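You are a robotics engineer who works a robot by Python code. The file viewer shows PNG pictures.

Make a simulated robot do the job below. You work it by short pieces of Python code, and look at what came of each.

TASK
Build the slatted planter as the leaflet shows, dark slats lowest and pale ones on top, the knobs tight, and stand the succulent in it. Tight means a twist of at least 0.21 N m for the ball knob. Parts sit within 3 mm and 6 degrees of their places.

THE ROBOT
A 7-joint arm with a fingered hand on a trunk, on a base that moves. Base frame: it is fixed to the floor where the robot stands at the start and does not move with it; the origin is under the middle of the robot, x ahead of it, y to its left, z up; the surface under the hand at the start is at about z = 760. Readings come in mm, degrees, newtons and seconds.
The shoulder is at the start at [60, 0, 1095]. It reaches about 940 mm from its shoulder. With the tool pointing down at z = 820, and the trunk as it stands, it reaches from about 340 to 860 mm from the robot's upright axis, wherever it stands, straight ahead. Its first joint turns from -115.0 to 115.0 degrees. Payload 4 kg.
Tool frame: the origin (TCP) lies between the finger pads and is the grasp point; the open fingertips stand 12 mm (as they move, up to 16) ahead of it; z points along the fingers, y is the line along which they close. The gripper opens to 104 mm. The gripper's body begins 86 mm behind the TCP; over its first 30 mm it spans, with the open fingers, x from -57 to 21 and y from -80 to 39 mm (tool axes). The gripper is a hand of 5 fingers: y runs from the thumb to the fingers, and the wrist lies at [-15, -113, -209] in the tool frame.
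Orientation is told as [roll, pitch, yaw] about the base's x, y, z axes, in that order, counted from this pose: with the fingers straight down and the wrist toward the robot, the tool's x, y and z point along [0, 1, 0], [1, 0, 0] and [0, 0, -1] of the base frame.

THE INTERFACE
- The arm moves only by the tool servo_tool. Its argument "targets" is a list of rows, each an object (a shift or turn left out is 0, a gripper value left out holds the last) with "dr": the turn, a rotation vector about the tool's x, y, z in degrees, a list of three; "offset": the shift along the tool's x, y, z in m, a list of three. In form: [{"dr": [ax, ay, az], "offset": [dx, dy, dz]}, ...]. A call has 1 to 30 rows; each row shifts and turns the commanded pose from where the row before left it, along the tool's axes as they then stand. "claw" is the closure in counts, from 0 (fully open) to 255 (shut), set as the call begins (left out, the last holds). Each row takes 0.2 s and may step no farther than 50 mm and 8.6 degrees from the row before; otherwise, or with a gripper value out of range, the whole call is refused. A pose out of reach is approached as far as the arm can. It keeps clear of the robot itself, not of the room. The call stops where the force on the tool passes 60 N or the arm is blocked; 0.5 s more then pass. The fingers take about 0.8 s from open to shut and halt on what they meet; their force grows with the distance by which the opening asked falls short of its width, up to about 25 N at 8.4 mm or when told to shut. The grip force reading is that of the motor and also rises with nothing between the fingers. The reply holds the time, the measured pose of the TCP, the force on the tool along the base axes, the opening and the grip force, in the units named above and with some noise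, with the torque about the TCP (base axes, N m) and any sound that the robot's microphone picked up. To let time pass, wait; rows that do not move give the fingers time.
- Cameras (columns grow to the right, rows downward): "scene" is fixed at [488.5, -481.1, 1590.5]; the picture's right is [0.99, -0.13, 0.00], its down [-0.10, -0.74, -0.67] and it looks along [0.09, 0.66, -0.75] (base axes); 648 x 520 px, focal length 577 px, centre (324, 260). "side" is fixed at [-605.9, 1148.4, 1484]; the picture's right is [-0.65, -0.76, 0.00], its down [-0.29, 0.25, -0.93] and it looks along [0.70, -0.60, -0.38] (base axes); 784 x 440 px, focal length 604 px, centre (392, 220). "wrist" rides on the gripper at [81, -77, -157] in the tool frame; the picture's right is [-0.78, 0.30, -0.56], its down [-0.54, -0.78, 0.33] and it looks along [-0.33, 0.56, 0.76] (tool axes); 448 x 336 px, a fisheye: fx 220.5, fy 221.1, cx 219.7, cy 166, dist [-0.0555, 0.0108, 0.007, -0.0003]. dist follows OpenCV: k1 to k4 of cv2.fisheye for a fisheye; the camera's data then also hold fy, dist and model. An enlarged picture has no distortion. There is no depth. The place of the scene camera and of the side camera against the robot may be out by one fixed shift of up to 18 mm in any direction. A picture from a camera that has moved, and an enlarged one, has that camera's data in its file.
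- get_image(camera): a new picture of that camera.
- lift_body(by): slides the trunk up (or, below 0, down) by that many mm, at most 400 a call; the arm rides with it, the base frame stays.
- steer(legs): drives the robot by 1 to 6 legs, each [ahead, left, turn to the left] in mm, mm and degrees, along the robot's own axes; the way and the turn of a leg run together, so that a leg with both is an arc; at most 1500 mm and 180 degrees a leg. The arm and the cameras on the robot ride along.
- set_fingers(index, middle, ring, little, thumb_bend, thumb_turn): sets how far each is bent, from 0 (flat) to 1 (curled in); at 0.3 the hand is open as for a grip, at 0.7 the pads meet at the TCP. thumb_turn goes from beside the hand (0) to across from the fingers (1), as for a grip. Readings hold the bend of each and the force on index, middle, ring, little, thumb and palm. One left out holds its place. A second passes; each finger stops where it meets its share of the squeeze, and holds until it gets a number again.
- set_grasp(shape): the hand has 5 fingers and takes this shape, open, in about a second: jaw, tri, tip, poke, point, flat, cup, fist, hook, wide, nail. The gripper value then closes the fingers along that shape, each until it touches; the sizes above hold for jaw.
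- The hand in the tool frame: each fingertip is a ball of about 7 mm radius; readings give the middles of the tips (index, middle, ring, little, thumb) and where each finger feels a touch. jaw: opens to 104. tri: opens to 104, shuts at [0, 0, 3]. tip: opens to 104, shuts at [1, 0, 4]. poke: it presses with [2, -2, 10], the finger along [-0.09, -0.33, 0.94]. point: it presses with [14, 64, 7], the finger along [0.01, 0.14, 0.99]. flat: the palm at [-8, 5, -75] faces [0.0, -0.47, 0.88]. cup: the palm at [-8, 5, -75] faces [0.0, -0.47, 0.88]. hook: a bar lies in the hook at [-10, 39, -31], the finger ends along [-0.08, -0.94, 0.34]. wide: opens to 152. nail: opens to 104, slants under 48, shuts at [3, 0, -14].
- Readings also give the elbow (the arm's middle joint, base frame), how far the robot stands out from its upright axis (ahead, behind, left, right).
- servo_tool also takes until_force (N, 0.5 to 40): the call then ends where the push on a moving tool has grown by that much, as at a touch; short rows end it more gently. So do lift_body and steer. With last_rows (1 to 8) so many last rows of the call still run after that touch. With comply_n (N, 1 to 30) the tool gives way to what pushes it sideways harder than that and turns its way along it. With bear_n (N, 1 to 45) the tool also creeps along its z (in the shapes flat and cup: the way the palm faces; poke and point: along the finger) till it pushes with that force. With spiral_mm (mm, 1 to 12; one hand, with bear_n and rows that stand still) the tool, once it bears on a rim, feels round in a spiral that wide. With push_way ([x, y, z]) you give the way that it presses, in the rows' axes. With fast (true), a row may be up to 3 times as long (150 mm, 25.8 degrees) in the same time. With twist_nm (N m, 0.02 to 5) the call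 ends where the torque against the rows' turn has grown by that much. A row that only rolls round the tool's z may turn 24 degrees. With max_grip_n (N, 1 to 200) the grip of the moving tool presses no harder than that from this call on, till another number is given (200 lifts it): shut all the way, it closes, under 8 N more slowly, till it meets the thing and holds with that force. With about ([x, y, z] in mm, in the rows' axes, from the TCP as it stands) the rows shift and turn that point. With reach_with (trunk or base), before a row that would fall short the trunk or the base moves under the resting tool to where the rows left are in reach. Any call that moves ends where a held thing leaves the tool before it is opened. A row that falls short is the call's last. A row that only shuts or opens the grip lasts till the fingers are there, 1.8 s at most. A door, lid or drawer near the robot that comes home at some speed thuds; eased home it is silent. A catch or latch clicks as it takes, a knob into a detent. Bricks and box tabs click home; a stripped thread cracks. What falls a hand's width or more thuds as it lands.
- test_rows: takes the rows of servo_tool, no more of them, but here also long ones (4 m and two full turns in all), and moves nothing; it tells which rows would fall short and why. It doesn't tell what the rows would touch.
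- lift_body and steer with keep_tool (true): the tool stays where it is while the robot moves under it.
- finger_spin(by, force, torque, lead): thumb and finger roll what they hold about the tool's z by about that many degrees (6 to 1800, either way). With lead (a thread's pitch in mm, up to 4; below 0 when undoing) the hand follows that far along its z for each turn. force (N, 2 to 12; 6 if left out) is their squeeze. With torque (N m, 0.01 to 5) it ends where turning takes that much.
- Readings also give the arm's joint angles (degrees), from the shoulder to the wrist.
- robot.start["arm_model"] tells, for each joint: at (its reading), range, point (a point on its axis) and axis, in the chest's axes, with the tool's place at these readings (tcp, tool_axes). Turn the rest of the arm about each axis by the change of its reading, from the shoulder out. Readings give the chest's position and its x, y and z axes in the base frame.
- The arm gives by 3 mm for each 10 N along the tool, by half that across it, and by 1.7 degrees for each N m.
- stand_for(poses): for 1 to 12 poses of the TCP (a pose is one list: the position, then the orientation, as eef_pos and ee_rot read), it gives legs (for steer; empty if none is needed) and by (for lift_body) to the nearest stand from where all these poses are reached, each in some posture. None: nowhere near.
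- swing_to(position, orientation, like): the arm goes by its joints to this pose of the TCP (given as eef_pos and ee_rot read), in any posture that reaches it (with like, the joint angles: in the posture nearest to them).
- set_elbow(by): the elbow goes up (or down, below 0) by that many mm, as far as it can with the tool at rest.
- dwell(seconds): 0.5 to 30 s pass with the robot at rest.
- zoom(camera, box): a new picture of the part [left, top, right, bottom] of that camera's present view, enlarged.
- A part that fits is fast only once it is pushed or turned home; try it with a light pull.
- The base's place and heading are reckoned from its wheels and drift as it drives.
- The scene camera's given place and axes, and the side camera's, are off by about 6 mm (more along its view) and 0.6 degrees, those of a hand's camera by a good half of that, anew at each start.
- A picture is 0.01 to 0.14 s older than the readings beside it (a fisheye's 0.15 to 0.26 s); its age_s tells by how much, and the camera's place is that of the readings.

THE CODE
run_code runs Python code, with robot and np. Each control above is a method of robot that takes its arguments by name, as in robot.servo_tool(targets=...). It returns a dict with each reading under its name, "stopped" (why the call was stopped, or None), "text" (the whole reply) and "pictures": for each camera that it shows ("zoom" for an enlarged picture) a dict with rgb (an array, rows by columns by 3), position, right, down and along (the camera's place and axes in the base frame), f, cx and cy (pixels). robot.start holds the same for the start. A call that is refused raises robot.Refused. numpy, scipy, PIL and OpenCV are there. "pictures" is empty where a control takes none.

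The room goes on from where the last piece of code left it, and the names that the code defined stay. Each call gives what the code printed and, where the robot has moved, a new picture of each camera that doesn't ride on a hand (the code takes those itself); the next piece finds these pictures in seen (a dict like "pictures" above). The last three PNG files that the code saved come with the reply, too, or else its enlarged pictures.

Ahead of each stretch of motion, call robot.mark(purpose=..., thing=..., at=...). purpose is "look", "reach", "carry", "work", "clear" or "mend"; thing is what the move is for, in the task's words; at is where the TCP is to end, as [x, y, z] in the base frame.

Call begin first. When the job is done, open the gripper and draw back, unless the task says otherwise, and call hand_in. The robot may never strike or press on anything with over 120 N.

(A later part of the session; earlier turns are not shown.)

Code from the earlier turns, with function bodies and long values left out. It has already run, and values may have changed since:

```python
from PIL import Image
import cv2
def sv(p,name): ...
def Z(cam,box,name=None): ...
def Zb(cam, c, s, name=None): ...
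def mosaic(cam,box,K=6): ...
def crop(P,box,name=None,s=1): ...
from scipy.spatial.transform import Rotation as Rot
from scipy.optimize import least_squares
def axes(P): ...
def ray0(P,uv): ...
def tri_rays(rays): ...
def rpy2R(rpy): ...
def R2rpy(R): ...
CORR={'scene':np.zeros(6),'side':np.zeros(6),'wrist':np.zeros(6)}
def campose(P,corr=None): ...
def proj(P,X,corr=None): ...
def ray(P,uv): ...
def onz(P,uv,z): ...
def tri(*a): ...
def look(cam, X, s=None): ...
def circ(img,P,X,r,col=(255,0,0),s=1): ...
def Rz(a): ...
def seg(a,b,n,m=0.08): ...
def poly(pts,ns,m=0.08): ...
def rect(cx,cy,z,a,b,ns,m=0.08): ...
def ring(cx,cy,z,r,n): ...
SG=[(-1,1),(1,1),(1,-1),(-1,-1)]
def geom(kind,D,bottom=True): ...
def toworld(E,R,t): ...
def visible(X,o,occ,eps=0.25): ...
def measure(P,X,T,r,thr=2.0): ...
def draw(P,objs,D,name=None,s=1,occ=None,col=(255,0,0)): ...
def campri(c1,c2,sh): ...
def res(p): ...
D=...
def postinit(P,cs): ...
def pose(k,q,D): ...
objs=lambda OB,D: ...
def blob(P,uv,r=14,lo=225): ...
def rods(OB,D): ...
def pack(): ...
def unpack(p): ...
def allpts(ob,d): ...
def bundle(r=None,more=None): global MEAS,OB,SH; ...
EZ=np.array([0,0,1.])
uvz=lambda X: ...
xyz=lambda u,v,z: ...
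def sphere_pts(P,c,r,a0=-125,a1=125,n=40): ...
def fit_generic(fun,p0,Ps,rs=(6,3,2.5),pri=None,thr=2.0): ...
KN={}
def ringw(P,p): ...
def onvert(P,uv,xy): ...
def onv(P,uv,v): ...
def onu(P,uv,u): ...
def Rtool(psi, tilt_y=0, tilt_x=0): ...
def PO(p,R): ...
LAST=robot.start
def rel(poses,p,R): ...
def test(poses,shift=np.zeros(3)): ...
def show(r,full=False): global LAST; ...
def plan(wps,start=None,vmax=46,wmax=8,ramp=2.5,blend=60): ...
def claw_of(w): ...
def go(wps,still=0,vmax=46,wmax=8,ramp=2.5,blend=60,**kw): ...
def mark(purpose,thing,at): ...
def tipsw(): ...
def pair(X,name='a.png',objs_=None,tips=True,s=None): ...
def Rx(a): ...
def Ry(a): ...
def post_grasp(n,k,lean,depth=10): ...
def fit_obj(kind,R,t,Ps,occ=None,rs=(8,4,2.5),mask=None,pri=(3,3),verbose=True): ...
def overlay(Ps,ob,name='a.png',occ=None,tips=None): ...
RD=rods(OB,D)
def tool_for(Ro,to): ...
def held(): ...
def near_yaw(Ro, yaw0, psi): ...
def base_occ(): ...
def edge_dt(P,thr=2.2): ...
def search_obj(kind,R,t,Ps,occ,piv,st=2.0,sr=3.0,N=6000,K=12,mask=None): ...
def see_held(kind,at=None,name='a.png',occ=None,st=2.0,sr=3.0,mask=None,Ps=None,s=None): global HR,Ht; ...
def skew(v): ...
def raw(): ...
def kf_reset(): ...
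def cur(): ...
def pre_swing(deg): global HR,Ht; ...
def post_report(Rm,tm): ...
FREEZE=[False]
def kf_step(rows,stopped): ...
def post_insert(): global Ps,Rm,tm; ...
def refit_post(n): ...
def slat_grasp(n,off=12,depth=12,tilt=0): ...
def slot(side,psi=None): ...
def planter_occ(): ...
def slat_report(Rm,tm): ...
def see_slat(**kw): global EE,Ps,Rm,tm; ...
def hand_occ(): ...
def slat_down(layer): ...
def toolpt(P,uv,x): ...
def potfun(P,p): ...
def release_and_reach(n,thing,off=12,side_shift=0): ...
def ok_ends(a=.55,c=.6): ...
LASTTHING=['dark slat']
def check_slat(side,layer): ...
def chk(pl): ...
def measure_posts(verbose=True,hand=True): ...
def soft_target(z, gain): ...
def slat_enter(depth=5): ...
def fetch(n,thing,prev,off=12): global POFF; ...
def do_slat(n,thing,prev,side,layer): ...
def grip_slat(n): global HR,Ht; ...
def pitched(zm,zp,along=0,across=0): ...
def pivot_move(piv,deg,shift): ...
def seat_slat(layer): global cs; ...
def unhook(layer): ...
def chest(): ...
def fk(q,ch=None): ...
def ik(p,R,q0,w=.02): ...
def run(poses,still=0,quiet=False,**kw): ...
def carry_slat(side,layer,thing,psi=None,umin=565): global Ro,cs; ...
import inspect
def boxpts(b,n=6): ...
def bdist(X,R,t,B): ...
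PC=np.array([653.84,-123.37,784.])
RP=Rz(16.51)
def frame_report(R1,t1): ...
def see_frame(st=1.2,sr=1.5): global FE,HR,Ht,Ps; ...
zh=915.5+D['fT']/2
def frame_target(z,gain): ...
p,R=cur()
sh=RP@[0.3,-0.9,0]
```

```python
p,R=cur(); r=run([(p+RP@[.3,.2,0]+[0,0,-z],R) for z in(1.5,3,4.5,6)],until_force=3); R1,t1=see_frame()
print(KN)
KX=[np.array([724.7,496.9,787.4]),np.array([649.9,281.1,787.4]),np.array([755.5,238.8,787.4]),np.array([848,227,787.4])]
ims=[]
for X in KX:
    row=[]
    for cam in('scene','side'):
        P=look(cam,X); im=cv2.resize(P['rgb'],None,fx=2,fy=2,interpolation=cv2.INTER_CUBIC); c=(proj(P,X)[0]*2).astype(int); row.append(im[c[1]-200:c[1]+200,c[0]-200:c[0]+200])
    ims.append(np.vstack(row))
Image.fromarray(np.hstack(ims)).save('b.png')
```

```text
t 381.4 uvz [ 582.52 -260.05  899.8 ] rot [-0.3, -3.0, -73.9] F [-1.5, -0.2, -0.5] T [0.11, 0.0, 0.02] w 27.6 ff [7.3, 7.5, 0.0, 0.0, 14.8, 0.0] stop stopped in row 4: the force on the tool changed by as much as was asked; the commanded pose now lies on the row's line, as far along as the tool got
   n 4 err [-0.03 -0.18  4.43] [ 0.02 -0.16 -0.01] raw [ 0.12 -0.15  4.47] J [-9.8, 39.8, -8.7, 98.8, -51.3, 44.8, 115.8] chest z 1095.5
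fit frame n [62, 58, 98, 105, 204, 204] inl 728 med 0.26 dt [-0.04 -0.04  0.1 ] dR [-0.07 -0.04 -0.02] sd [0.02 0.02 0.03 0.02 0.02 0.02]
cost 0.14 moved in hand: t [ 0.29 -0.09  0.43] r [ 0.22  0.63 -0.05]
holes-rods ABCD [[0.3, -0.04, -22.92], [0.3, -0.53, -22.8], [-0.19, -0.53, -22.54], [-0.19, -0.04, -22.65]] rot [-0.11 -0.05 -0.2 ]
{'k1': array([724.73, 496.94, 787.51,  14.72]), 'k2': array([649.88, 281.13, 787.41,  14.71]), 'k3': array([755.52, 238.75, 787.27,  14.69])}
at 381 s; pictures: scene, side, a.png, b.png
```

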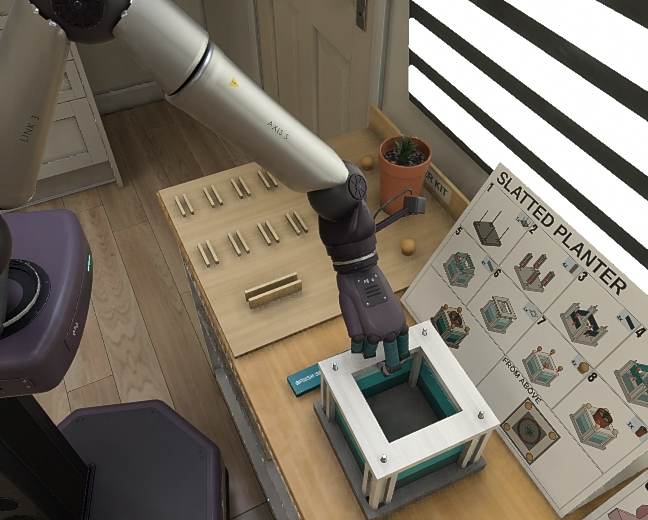

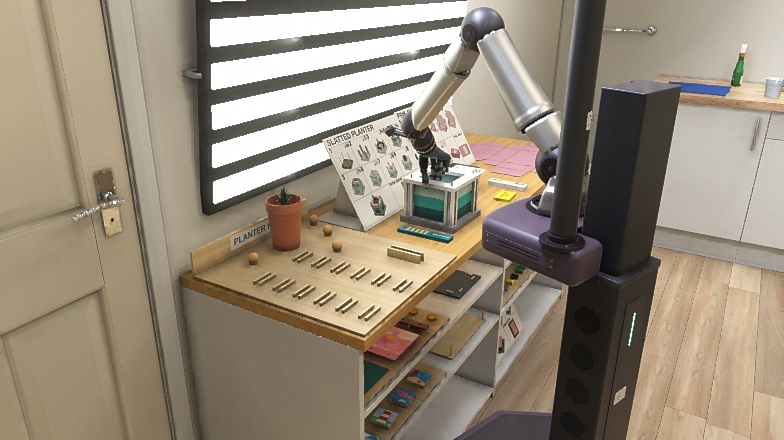

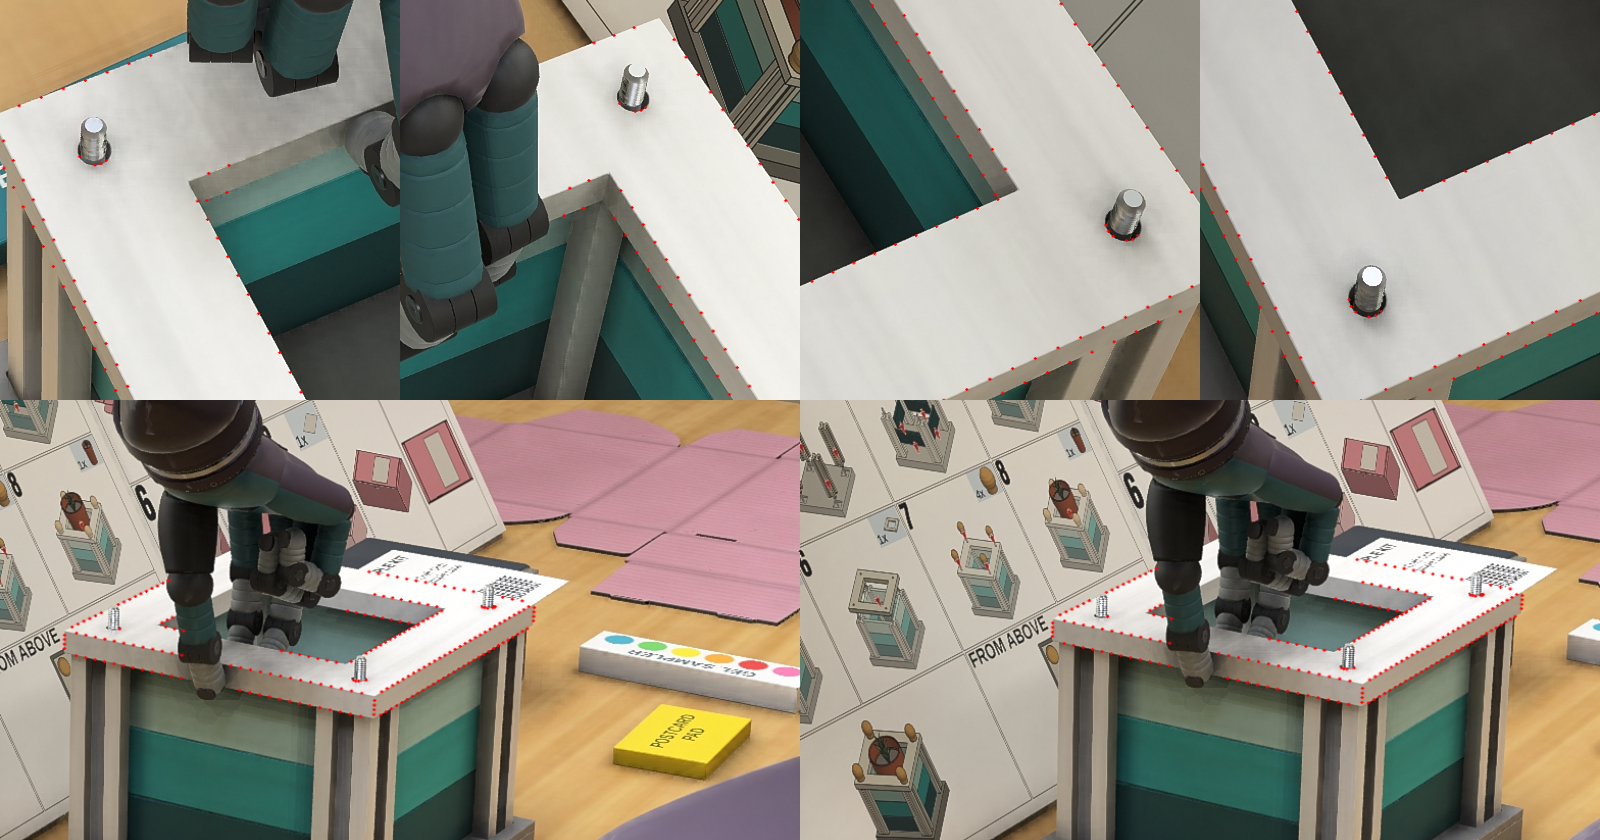

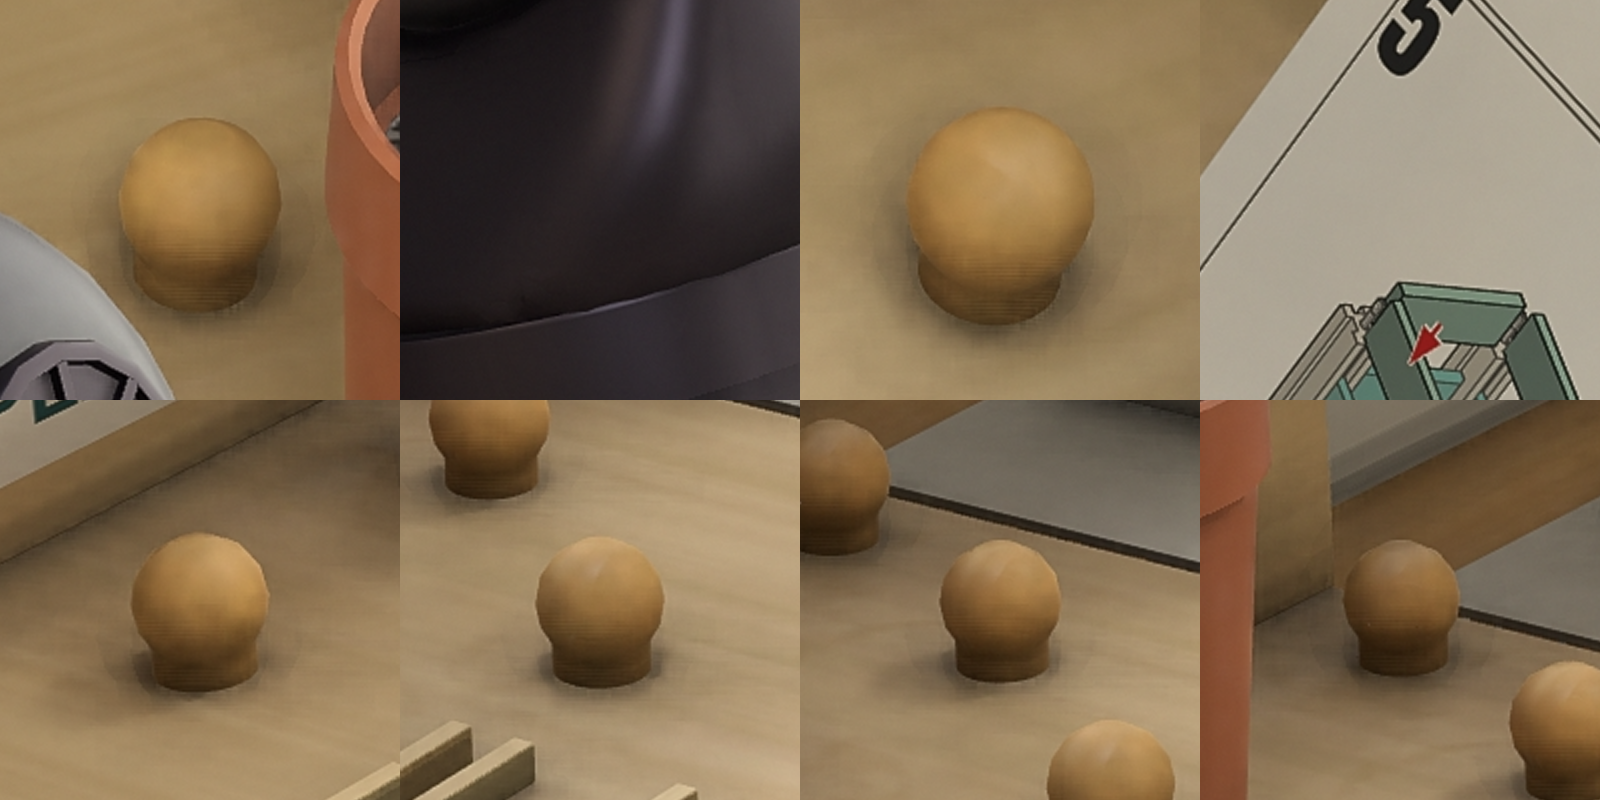

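```python
FR=(R1.copy(),t1.copy())
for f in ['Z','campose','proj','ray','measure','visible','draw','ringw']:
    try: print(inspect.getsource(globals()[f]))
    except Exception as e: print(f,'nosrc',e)
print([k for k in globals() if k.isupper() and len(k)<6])
P=look('side',KX[3]); q,n,e=fit_generic(lambda P,q:sphere_pts(P,np.r_[q[:2],787.4],14.7),KX[3][:2],[P]); print(q,n,e,uvz(np.r_[q,787.4]))
for X in KX[:3]:
    P=look('side',X); q2,n,e=fit_generic(lambda P,q:sphere_pts(P,np.r_[q[:2],787.4],14.7),X[:2],[P]); print(q2-X[:2],n,e)
KX[3]=np.r_[q,787.4]
ims=[]
for cam,i in(('side',0),('side',1),('scene',0),('scene',2)):
    X=RD[i]-[0,0,5]; P=look(cam,X); c=proj(P,X)[0].astype(int); h=25 if cam=='side' else 50
    ims.append(cv2.resize(P['rgb'][c[1]-h:c[1]+h,c[0]-h:c[0]+h],(400,400),interpolation=cv2.INTER_CUBIC)); print(cam,'px/mm vertical',np.linalg.norm(proj(P,X+[0,0,1])-proj(P,X))*200/h)
Image.fromarray(np.hstack(ims)).save('a.png')
```

```text
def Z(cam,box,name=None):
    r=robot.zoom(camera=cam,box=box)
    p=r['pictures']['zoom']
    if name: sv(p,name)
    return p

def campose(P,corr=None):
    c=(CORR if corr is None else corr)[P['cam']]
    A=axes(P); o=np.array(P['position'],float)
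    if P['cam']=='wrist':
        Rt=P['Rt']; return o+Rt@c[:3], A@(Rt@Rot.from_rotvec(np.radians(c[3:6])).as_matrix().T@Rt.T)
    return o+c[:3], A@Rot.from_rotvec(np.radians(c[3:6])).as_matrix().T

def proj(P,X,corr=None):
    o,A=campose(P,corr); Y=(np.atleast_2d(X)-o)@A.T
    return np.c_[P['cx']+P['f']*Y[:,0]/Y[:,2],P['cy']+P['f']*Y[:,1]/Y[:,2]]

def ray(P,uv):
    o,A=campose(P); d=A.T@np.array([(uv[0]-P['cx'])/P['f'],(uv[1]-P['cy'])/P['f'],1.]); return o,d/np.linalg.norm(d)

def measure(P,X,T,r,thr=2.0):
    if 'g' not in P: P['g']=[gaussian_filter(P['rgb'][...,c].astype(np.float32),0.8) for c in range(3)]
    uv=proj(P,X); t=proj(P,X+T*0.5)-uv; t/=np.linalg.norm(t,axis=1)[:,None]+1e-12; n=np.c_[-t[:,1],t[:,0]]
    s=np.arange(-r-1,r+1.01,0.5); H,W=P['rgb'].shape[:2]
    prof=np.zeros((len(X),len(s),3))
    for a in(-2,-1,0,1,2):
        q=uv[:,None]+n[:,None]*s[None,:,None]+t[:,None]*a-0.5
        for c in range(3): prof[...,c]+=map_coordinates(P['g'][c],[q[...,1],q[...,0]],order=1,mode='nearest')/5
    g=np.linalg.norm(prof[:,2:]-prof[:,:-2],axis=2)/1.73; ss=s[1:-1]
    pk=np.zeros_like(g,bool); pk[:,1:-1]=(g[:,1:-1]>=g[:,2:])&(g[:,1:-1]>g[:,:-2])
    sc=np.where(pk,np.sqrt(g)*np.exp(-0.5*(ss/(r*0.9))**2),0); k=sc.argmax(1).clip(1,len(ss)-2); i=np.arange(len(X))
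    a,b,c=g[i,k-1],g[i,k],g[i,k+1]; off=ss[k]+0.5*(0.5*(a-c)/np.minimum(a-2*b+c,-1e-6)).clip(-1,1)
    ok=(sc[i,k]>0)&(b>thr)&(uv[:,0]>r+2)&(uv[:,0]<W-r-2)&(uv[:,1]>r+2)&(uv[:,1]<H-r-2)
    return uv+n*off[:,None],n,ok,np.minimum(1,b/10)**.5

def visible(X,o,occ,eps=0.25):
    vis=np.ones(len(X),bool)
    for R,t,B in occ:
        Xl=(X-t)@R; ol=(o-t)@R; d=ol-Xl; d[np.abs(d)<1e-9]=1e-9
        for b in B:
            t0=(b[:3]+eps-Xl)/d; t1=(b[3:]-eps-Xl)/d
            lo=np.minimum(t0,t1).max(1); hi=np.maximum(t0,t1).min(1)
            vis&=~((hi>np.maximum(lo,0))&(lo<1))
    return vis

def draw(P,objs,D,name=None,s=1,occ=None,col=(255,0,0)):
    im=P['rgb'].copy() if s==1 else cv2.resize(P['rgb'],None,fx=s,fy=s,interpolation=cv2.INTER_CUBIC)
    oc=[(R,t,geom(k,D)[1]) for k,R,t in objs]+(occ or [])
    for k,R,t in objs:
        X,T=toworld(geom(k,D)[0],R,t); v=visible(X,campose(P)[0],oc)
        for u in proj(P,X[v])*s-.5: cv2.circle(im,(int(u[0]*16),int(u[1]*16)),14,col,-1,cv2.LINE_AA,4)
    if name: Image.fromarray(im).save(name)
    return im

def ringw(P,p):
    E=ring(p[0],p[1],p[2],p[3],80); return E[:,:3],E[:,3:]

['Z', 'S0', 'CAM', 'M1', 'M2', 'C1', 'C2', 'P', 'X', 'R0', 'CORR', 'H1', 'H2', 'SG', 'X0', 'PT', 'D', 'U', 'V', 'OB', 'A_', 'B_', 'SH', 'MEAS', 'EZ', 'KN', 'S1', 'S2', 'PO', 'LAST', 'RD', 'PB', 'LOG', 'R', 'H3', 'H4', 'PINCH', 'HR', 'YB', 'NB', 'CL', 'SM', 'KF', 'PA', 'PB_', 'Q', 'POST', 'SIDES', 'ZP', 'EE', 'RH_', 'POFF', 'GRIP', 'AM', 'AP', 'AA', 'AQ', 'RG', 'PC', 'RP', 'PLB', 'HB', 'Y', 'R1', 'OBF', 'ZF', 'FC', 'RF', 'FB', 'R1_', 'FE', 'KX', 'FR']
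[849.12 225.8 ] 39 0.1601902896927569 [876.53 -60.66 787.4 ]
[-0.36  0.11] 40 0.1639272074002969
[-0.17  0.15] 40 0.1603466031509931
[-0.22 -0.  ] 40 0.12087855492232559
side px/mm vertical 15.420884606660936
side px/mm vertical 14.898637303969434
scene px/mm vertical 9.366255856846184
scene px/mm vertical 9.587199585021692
at 381 s; pictures: a.png
```

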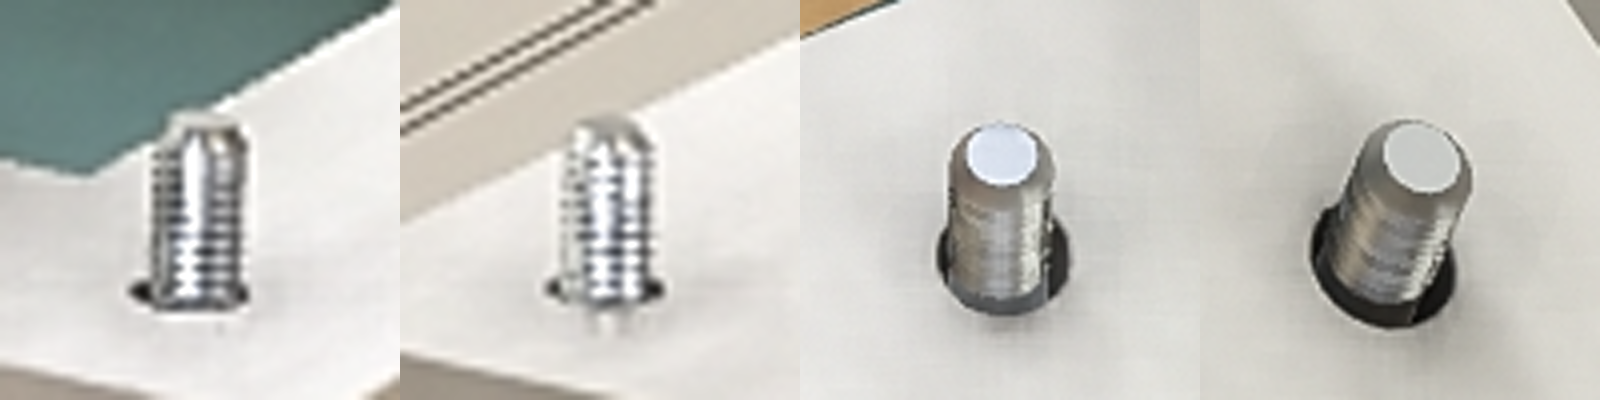

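```python
print(CORR)
WK=np.array([-0.0555,0.0108,0.007,-0.0003])
def wimg():
    r=robot.get_image(camera='wrist'); P=dict(r['pictures']['wrist']); P['cam']='wrist'; P['Rt']=raw()[1]; return P
def wproj(P,X):
    o,A=campose(P); Y=(np.atleast_2d(X)-o)@A.T; rr=np.hypot(Y[:,0],Y[:,1]); th_=np.arctan2(rr,Y[:,2]); td=th_*(1+WK[0]*th_**2+WK[1]*th_**4+WK[2]*th_**6+WK[3]*th_**8)
    return np.c_[219.7+220.5*td*Y[:,0]/rr,166+221.1*td*Y[:,1]/rr]
def wlook(W,X,s=76):
    uv=wproj(W,X)[0]; h=int(round(s*.75)); l=int(round(min(max(0,uv[0]-s/2),448-s))); t=int(round(min(max(0,uv[1]-h/2),336-h)))
    P=dict(Z('wrist',[l,t,l+s,t+h])); P['cam']='wrist'; P['Rt']=W['Rt']; return P
W=wimg(); print({k:v for k,v in W.items() if k!='rgb'})
Pw=[wlook(W,RD[1]-[0,0,8]),wlook(W,RD[2]-[0,0,8]),wlook(W,FR[1],200)]
for P in Pw: print({k:v for k,v in P.items() if k not in('rgb','Rt')},P['rgb'].shape)
Image.fromarray(np.hstack([W['rgb']]+[draw(P,[('frame',*FR)],D) for P in Pw])).save('a.png')
```

```text
{'scene': array([ 9.18, -1.1 , -2.88, -0.12,  0.03, -0.19]), 'side': array([ 8.45,  2.34, -7.25, -0.41,  0.19,  0.37]), 'wrist': array([0., 0., 0., 0., 0., 0.])}
{'position': array([ 689.8,   47. , 1051.9]), 'right': array([-0.67, -0.47,  0.58]), 'down': array([-0.73,  0.58, -0.37]), 'along': array([-0.16, -0.67, -0.73]), 'f': 220.5, 'cx': 219.7, 'cy': 166.0, 'fy': 221.1, 'dist': array([-0.06,  0.01,  0.01, -0.  ]), 'model': 'fisheye', 'age_s': 0.218, 'cam': 'wrist', 'Rt': array([[ 0.96,  0.28,  0.01],
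       [ 0.28, -0.96, -0.05],
       [-0.01,  0.05, -1.  ]])}
{'position': array([ 689.8,   47. , 1051.9]), 'right': array([-0.67, -0.47,  0.58]), 'down': array([-0.73,  0.58, -0.37]), 'along': array([-0.16, -0.67, -0.73]), 'f': 1123.6, 'cx': 605.7, 'cy': 249.8, 'age_s': 0.218, 'cam': 'wrist'} (448, 448, 3)
{'position': array([ 689.8,   47. , 1051.9]), 'right': array([-0.67, -0.47,  0.58]), 'down': array([-0.73,  0.58, -0.37]), 'along': array([-0.16, -0.67, -0.73]), 'f': 1121.9, 'cx': 300.5, 'cy': 749.3, 'age_s': 0.218, 'cam': 'wrist'} (448, 448, 3)
{'position': array([ 689.8,   47. , 1051.9]), 'right': array([-0.67, -0.47,  0.58]), 'down': array([-0.73,  0.58, -0.37]), 'along': array([-0.16, -0.67, -0.73]), 'f': 416.8, 'cx': 182.9, 'cy': 261.2, 'age_s': 0.218, 'cam': 'wrist'} (448, 448, 3)
Traceback (most recent call last):
  File "code101", line 14, in <module>
    Image.fromarray(np.hstack([W['rgb']]+[draw(P,[('frame',*FR)],D) for P in Pw])).save('a.png')
                    ~~~~~~~~~^^^^^^^^^^^^^^^^^^^^^^^^^^^^^^^^^^^^^^^^^^^^^^^^^^^^
ValueError: all the input array dimensions except for the concatenation axis must match exactly, but along dimension 0, the array at index 0 has size 336 and the array at index 1 has size 448
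at 381 s; pictures: 885_zoom.png, 886_zoom.png, 887_zoom.png
```

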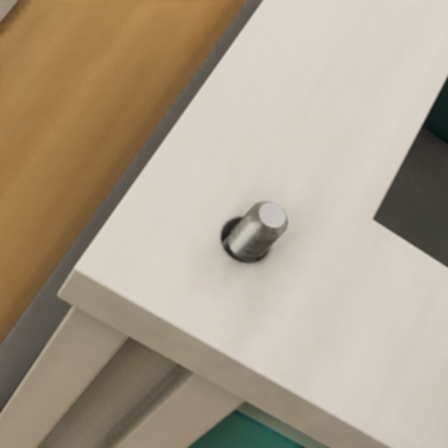

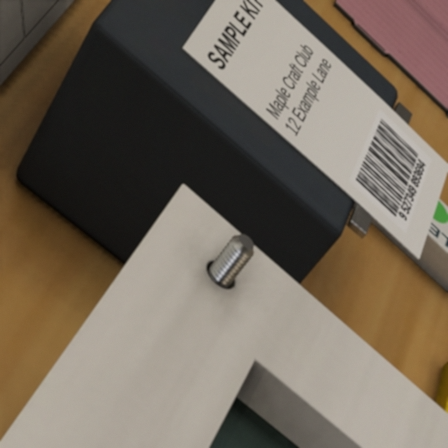

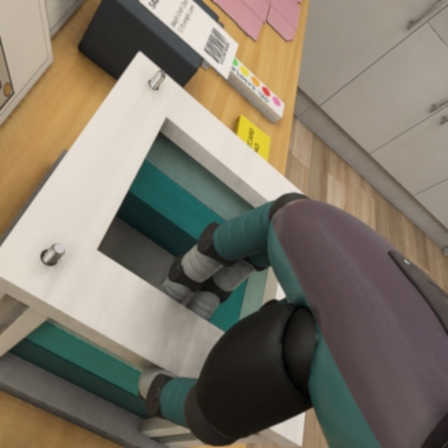

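```python
def wlook(W,X,s=76):
    uv=wproj(W,X)[0]; l=int(round(min(max(0,uv[0]-s/2),448-s))); t=int(round(min(max(0,uv[1]-s/2),336-s)))
    P=dict(Z('wrist',[l,t,l+s,t+s])); P['cam']='wrist'; P['Rt']=W['Rt']; return P
def frame_edges():
    E,B=geom('frame',D); E=E[~((E[:,2]<0)&(np.abs(np.abs(E[:,0])-69.85)<5)&(np.abs(np.abs(E[:,1])-69.85)<5))]
    S,w,T=D['fS'],D['fw'],D['fT']; E=np.vstack([E]+rect(0,0,T/2,S,S,[57],.02)+rect(0,0,T/2,w,w,[37],.03))
    X,T=toworld(E,*FR); return X,T
def fit_wrist(Pw,occ,rs=(25,14,8,4,3),tips=(),c0=None,pri=(3,1)):
    X,T=frame_edges()
    for i in tips: E=ring(*RD[i],2.0,16); X=np.vstack([X,E[:,:3]]); T=np.vstack([T,E[:,3:]])
    c0=np.array(CORR['wrist'] if c0 is None else c0); oc=[(*FR,geom('frame',D)[1])]+occ
    for r in rs:
        ms=[]
        for P in Pw:
            v=np.nonzero(visible(X,campose(P)[0],oc))[0]; q,n,ok,w=measure(P,X[v],T[v],r); ms.append((P,v[ok],q[ok],n[ok],w[ok]))
        res=lambda c:np.concatenate([((proj(P,X[v],{'wrist':c})-q)*n).sum(1)*w/.7 for P,v,q,n,w in ms]+[(c-c0)/np.repeat(pri,3)])
        s=least_squares(res,CORR['wrist'],loss='cauchy',f_scale=max(1,r/4)); CORR['wrist']=s.x
    print('wrist fit',s.x,'n',[len(m[1]) for m in ms],'med',round(np.median(np.abs(s.fun))*.7,2),'sd',np.sqrt(np.diag(np.linalg.inv(s.jac.T@s.jac))))
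CORR['wrist']=np.zeros(6)
Pb=wlook(W,FR[1],200); fit_wrist([Pb],hand_occ(),rs=(14,8,4,3))
Pw=[wlook(W,RD[1]-[0,0,8]),wlook(W,RD[2]-[0,0,8]),Pb]; fit_wrist(Pw,hand_occ(),rs=(6,4,3),tips=(1,2),c0=np.zeros(6)); WC0=CORR['wrist'].copy()
Image.fromarray(np.hstack([draw(P,[('frame',*FR)],D,occ=hand_occ()) for P in Pw])).save('a.png')
```

```text
wrist fit [ 2.97 -4.45 -7.55 -0.21 -0.09  0.01] n [391] med 0.18 sd [0.35 0.14 0.51 0.1  0.12 0.04]
wrist fit [ 2.88 -4.32 -8.97  0.02 -0.08 -0.02] n [135, 203, 421] med 0.3 sd [0.19 0.07 0.24 0.05 0.07 0.01]
at 381 s; pictures: a.png
```

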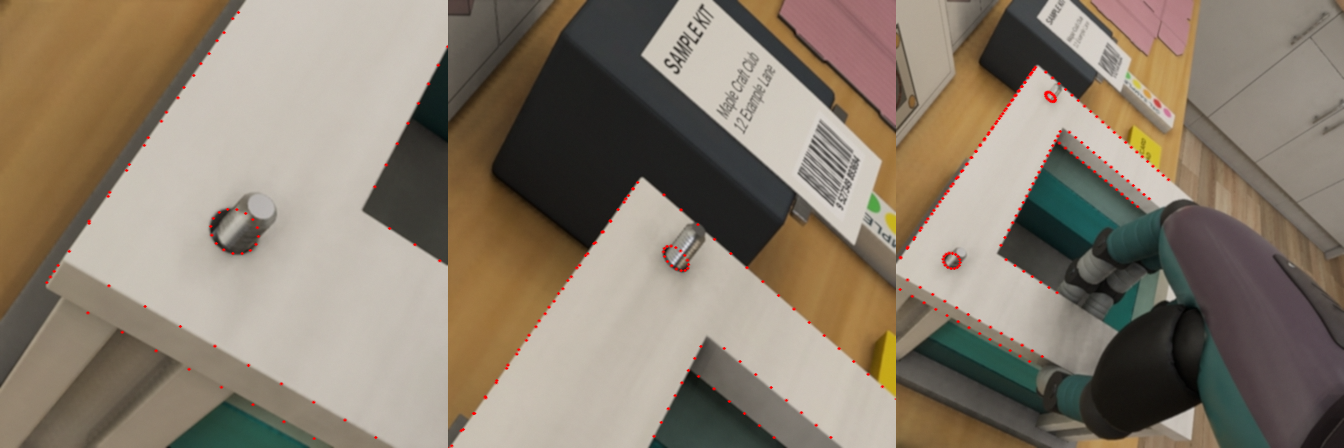

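```python
mark('clear','frame',cur()[0]); run([],still=1,claw=claw_of(56))
FREEZE[0]=False; kf_reset(); LASTTHING[0]='ball knob'
KP=np.array([0.3,-0.2,3.4])
def ktool(c,psi): R=Rtool(psi); return np.array(c)-R@KP,R
pk,Rk=ktool(KX[1],-10); mark('reach','ball knob',pk)
p,R=cur(); pl=plan([(p+[0,0,55],R,30),(xyz(670,-30,925),Rtool(-30),80),(pk+[0,0,36],Rk)])
if chk(pl):
    run(pl); show(robot.set_grasp(shape='tip'))
    R1,t1,_=None,None,None
    Ps=[look('scene',FR[1]+FR[0]@[i*52,j*52,0]) for i,j in SG]+[look('side',FR[1]+FR[0]@[s*35,s*35,0]) for s in(-1,1)]
    FR=fit_obj('frame',*FR,Ps,planter_occ(),rs=(4,2.5,2)); frame_report(*FR)
    W=wimg(); P=wlook(W,KX[1],90)
    q,n,e=fit_generic(lambda P,q:sphere_pts(P,np.r_[q[:2],787.4],14.7,-120,120),KX[1][:2],[P],rs=(14,8,4,3)); print(cur()[1].T@np.r_[q-KX[1][:2],0],n,e,'raw-kf',raw()[0]-cur()[0])
    im=P['rgb'].copy()
    for u in proj(P,sphere_pts(P,np.r_[q,787.4],14.7)[0]): cv2.circle(im,(int(u[0]),int(u[1])),1,(255,0,0),-1)
    Image.fromarray(np.hstack([im,cv2.resize(W['rgb'],(597,448))])).save('a.png')
```

```text
t 382.9 uvz [ 582.43 -260.02  899.2 ] rot [-0.9, -2.8, -73.9] F [0.3, -0.6, -0.8] T [-0.02, -0.01, -0.04] w 56.2 ff [0.0, 0.0, 0.0, 0.0, 0.0, 0.1] stop None
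t 386.7 uvz [708.7   58.14 828.3 ] rot [-0.2, -0.3, 9.0] F [0.5, 0.2, -0.2] T [0.0, 0.01, 0.01] w 56.2 ff [0.1, 0.1, 0.1, 0.1, 0.0, 0.0] stop None
   n 15 err [1.1  1.93 0.92] [-0.04 -0.19  0.05] raw [1.76 3.17 1.5 ] J [-30.1, 48.8, -2.6, 96.7, -95.5, 10.2, 112.3] chest z 1095.1
t 387.6 uvz [708.79  58.11 828.5 ] rot [-0.2, -0.3, 9.0] F [-0.5, 0.5, -0.1] T [0.02, -0.01, 0.01] w 99.9 ff [0.1, 0.0, 0.0, 0.1, 0.0, 0.0] stop None
fit frame n [102, 103, 96, 105, 304, 303] inl 1010 med 0.28 dt [-0.01  0.05 -0.16] dR [0.12 0.06 0.07] sd [0.02 0.02 0.02 0.02 0.02 0.01]
holes-rods ABCD [[0.21, -0.06, -22.89], [0.21, -0.37, -22.83], [-0.1, -0.37, -22.89], [-0.1, -0.06, -22.94]] rot [ 0.02 -0.02 -0.13]
[-0.45  0.41  0.  ] 40 0.23792452921077867 raw-kf [0.76 1.24 0.78]
at 388 s; pictures: scene, side, a.png
```

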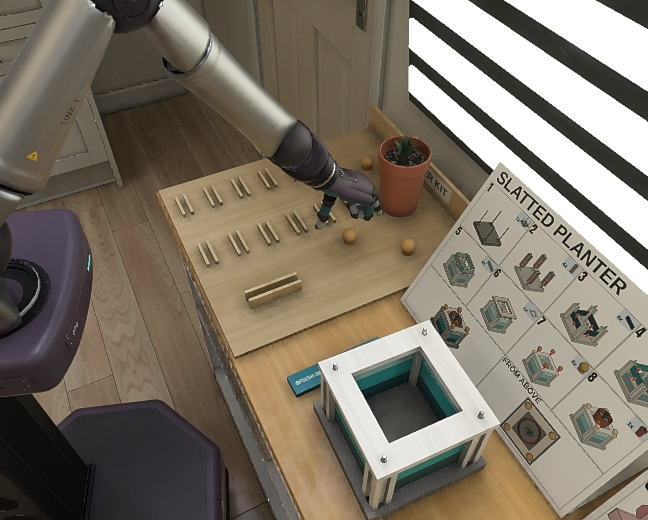

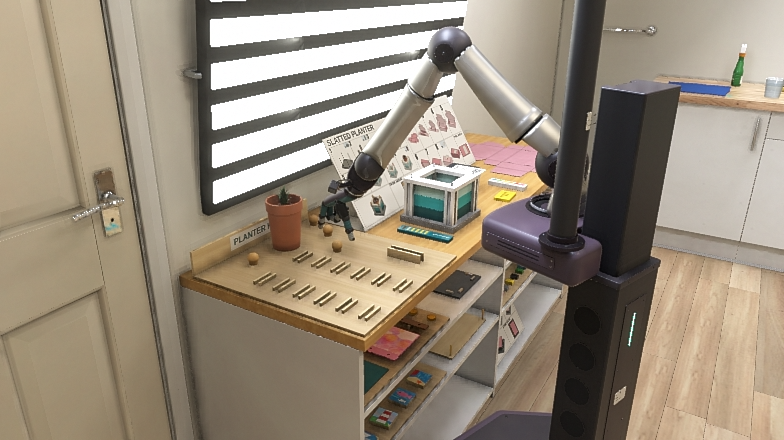

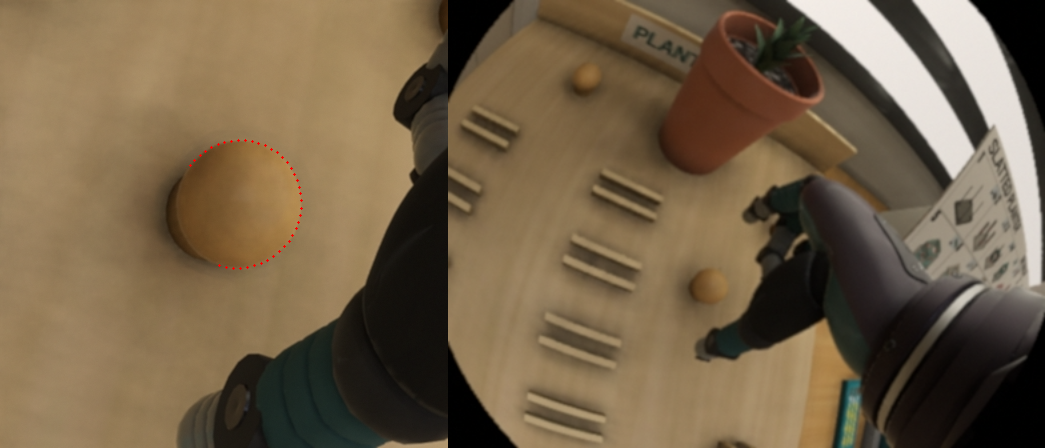

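```python
kf_reset(); pk,Rk=ktool(np.r_[(q+KX[1][:2])/2,787.4],-10)
pl=plan([(pk,Rk)],vmax=14)
if chk(pl):
    run(pl,claw=claw_of(48)); print(LAST['fingertips'])
    Ps=pair(KX[1],tips=[0,4])
    W=wimg(); P=wlook(W,KX[1],90)
    q,n,e=fit_generic(lambda P,q:sphere_pts(P,np.r_[q[:2],787.4],14.7,-120,120),KX[1][:2],[P],rs=(14,8,4,3)); p,R=raw(); print('ball in tool',R.T@(np.r_[q,787.4]-p),R.T@(KX[1]-p),n,e)
    im=P['rgb'].copy()
    for u in proj(P,sphere_pts(P,np.r_[q,787.4],14.7)[0]): cv2.circle(im,(int(u[0]),int(u[1])),1,(255,0,0),-1)
    circ(im,P,tipsw()[[0,4]],7,col=(255,255,0),s=1)
    Image.fromarray(im).save('b.png')
```

```text
t 389.3 uvz [705.22  54.79 788.  ] rot [-0.2, -0.3, 9.0] F [0.1, -0.4, 0.2] T [0.01, 0.02, -0.01] w 47.1 ff [0.0, 0.0, 0.0, 0.0, 0.0, 0.1] stop None
   n 6 err [-0.29 -0.5  -1.41] [-0.08 -0.16  0.07] raw [-0.68 -0.94 -2.8 ] J [-24.7, 54.3, 4.2, 95.7, -114.2, 15.1, 127.4] chest z 1095.1
[[1.1, 31.2, 3.6], [-9.0, -3.5, -46.4], [-24.7, -7.3, -54.8], [-35.9, -7.8, -61.1], [-0.6, -31.5, 3.5]]
ball in tool [1.71 0.34 0.6 ] [1.35 0.41 0.6 ] 40 0.40823908190506947
at 389 s; pictures: scene, side, a.png, b.png
```

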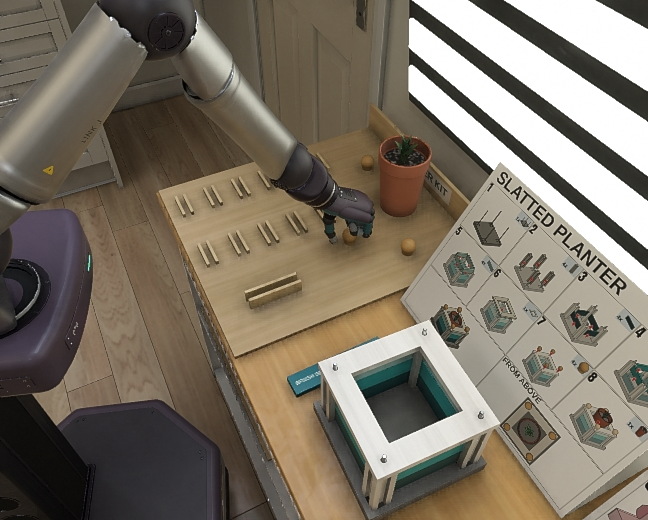

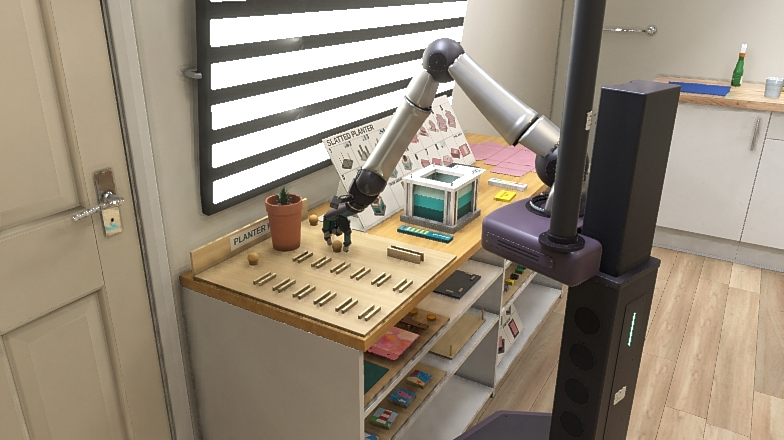

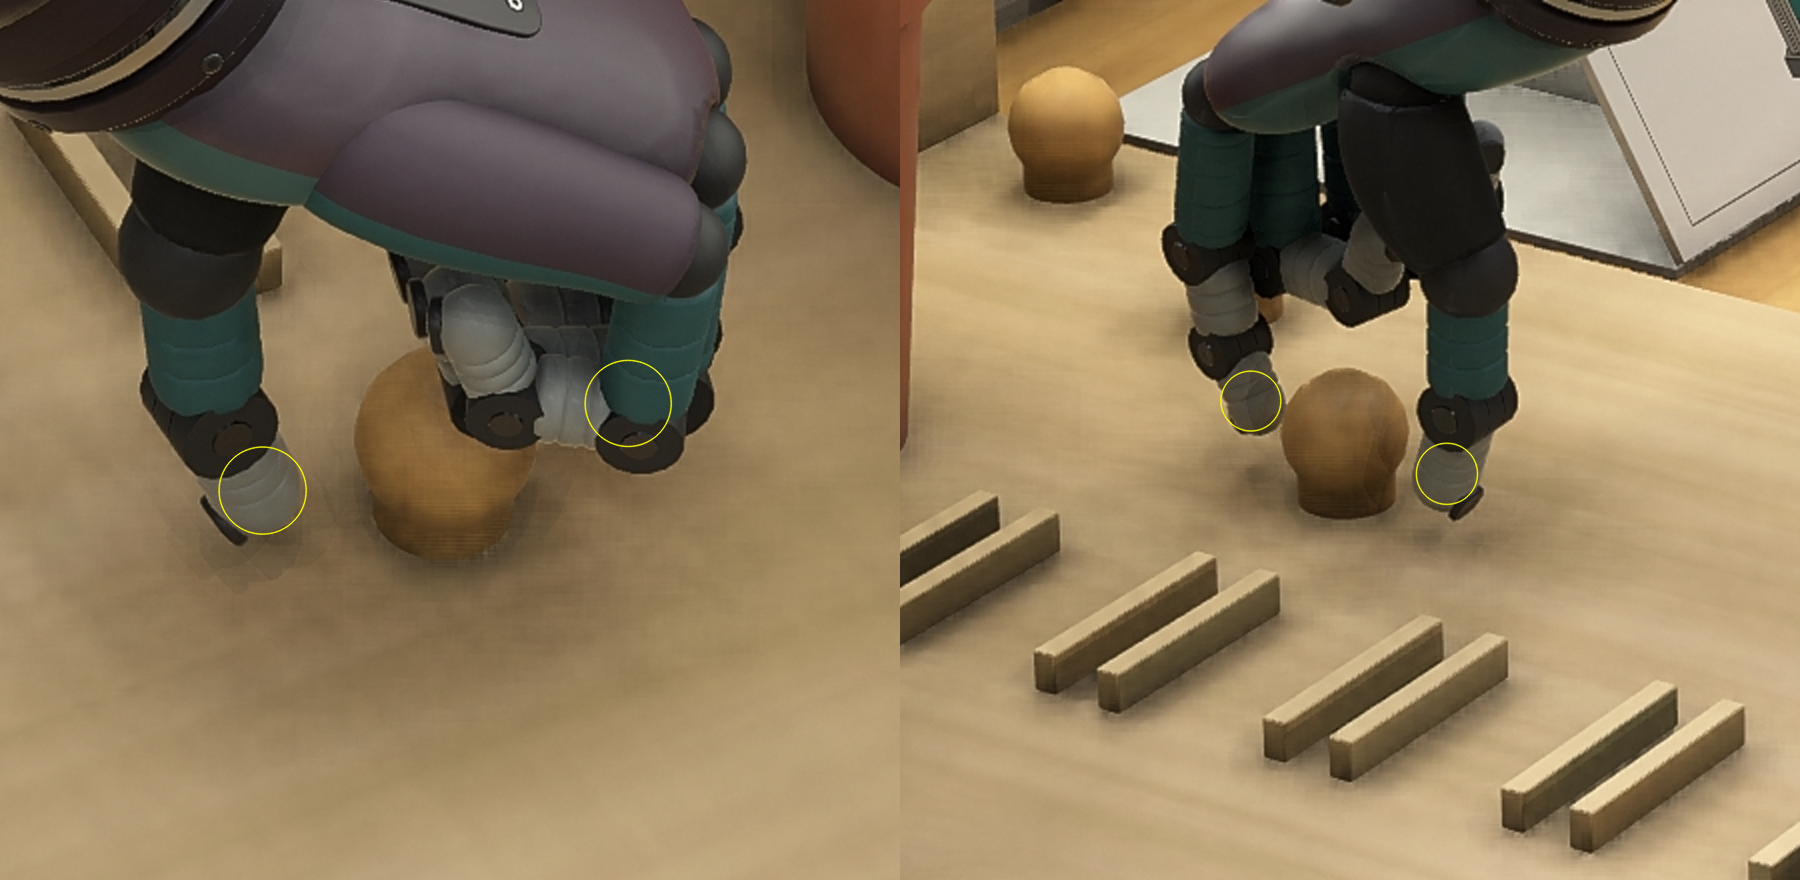

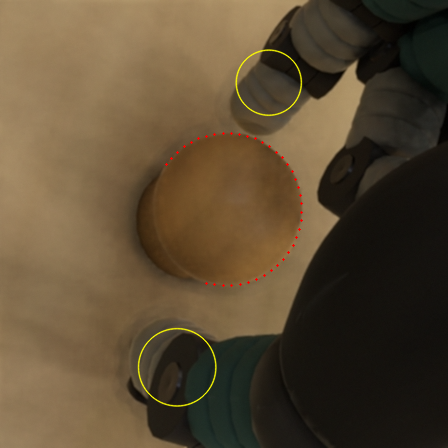

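```python
p,R=cur(); r=run([(p+R@[0.8,0.2,-1.8],R)],still=3,claw=255,max_grip_n=8); print(r['fingertips'],r['touch'])
def knob_pts(P,c,ax,neck=True):
    # ball outline, the neck's two sides and the near half of its bottom rim
    o=campose(P)[0]; d=c-o; L=np.linalg.norm(d); d/=L; e1=np.cross(d,ax); e1/=np.linalg.norm(e1); e2=np.cross(e1,d); r=14.7
    t=np.radians(np.linspace(-125,125,60))[:,None]
    X=[c-d*r*r/L+r*np.sqrt(1-r*r/L/L)*(np.sin(t)*e1+np.cos(t)*e2)]; T=[np.cos(t)*e1-np.sin(t)*e2]
    f=np.cross(e1,ax); f*=-np.sign(f@d); t=np.radians(np.linspace(-80,80,24))[:,None]
    X.append(c-ax*NH+NR*(np.sin(t)*e1+np.cos(t)*f)); T.append(np.cos(t)*e1-np.sin(t)*f)
    for s in(-1,1): X.append(c+s*NR*e1-np.linspace(11.5,NH-1,6)[:,None]*ax); T.append(np.tile(ax,(6,1)))
    return np.vstack(X),np.vstack(T)
def kaxis(a,b): v=np.array([np.tan(np.radians(a)),np.tan(np.radians(b)),1]); return v/np.linalg.norm(v)
def dots(P,X,im=None,col=(255,0,0),s=1):
    if im is None: im=P['rgb'].copy() if s==1 else cv2.resize(P['rgb'],None,fx=s,fy=s,interpolation=cv2.INTER_CUBIC)
    for u in proj(P,X)*s-.5: cv2.circle(im,(int(u[0]*16),int(u[1]*16)),14,col,-1,cv2.LINE_AA,4)
    return im
# neck size from the two free knobs
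for X in(KX[0],KX[2]):
    Ps=[look('scene',X),look('side',X)]
    def fun(P,q):
        global NH,NR; NH,NR=q[3],q[4]; return knob_pts(P,q[:3],EZ)
    print(fit_generic(fun,np.r_[X,17,11.6],Ps,rs=(4,3,2.5),thr=1))
Ps=pair(KX[1],tips=[0,4]); W=wimg(); P=wlook(W,KX[1],90); im=dots(P,knob_pts(P,KX[1],EZ)[0]); circ(im,P,tipsw()[[0,4]],7,col=(255,255,0),s=1); Image.fromarray(im).save('b.png')
```

```text
t 390.7 uvz [705.1   55.36 788.6 ] rot [-0.2, -0.3, 9.0] F [0.5, 0.0, 0.2] T [-0.03, 0.02, 0.0] w 24.6 ff [4.2, 0.1, 0.0, 0.1, 4.3, 0.0] stop None
   n 1 err [-0.25 -0.26 -0.88] [-0.03 -0.05  0.02] raw [-0.76 -0.77 -2.59] J [-25.1, 54.0, 3.8, 95.8, -113.3, 14.8, 126.8] chest z 1095.1
[[0.3, 18.3, 3.5], [-8.9, -4.2, -48.7], [-25.0, -6.5, -56.1], [-36.3, -8.1, -62.8], [0.2, -20.5, 2.7]] [[1.0, 13.7, 2.7], None, None, None, [-1.0, -15.1, 3.1]]
(array([724.67, 496.99, 787.53,  17.15,  11.26]), 192, np.float64(0.18717210843794427))
(array([755.46, 238.71, 787.63,  17.22,  11.35]), 166, np.float64(0.2101349701507259))
at 391 s; pictures: scene, side, a.png, b.png
```

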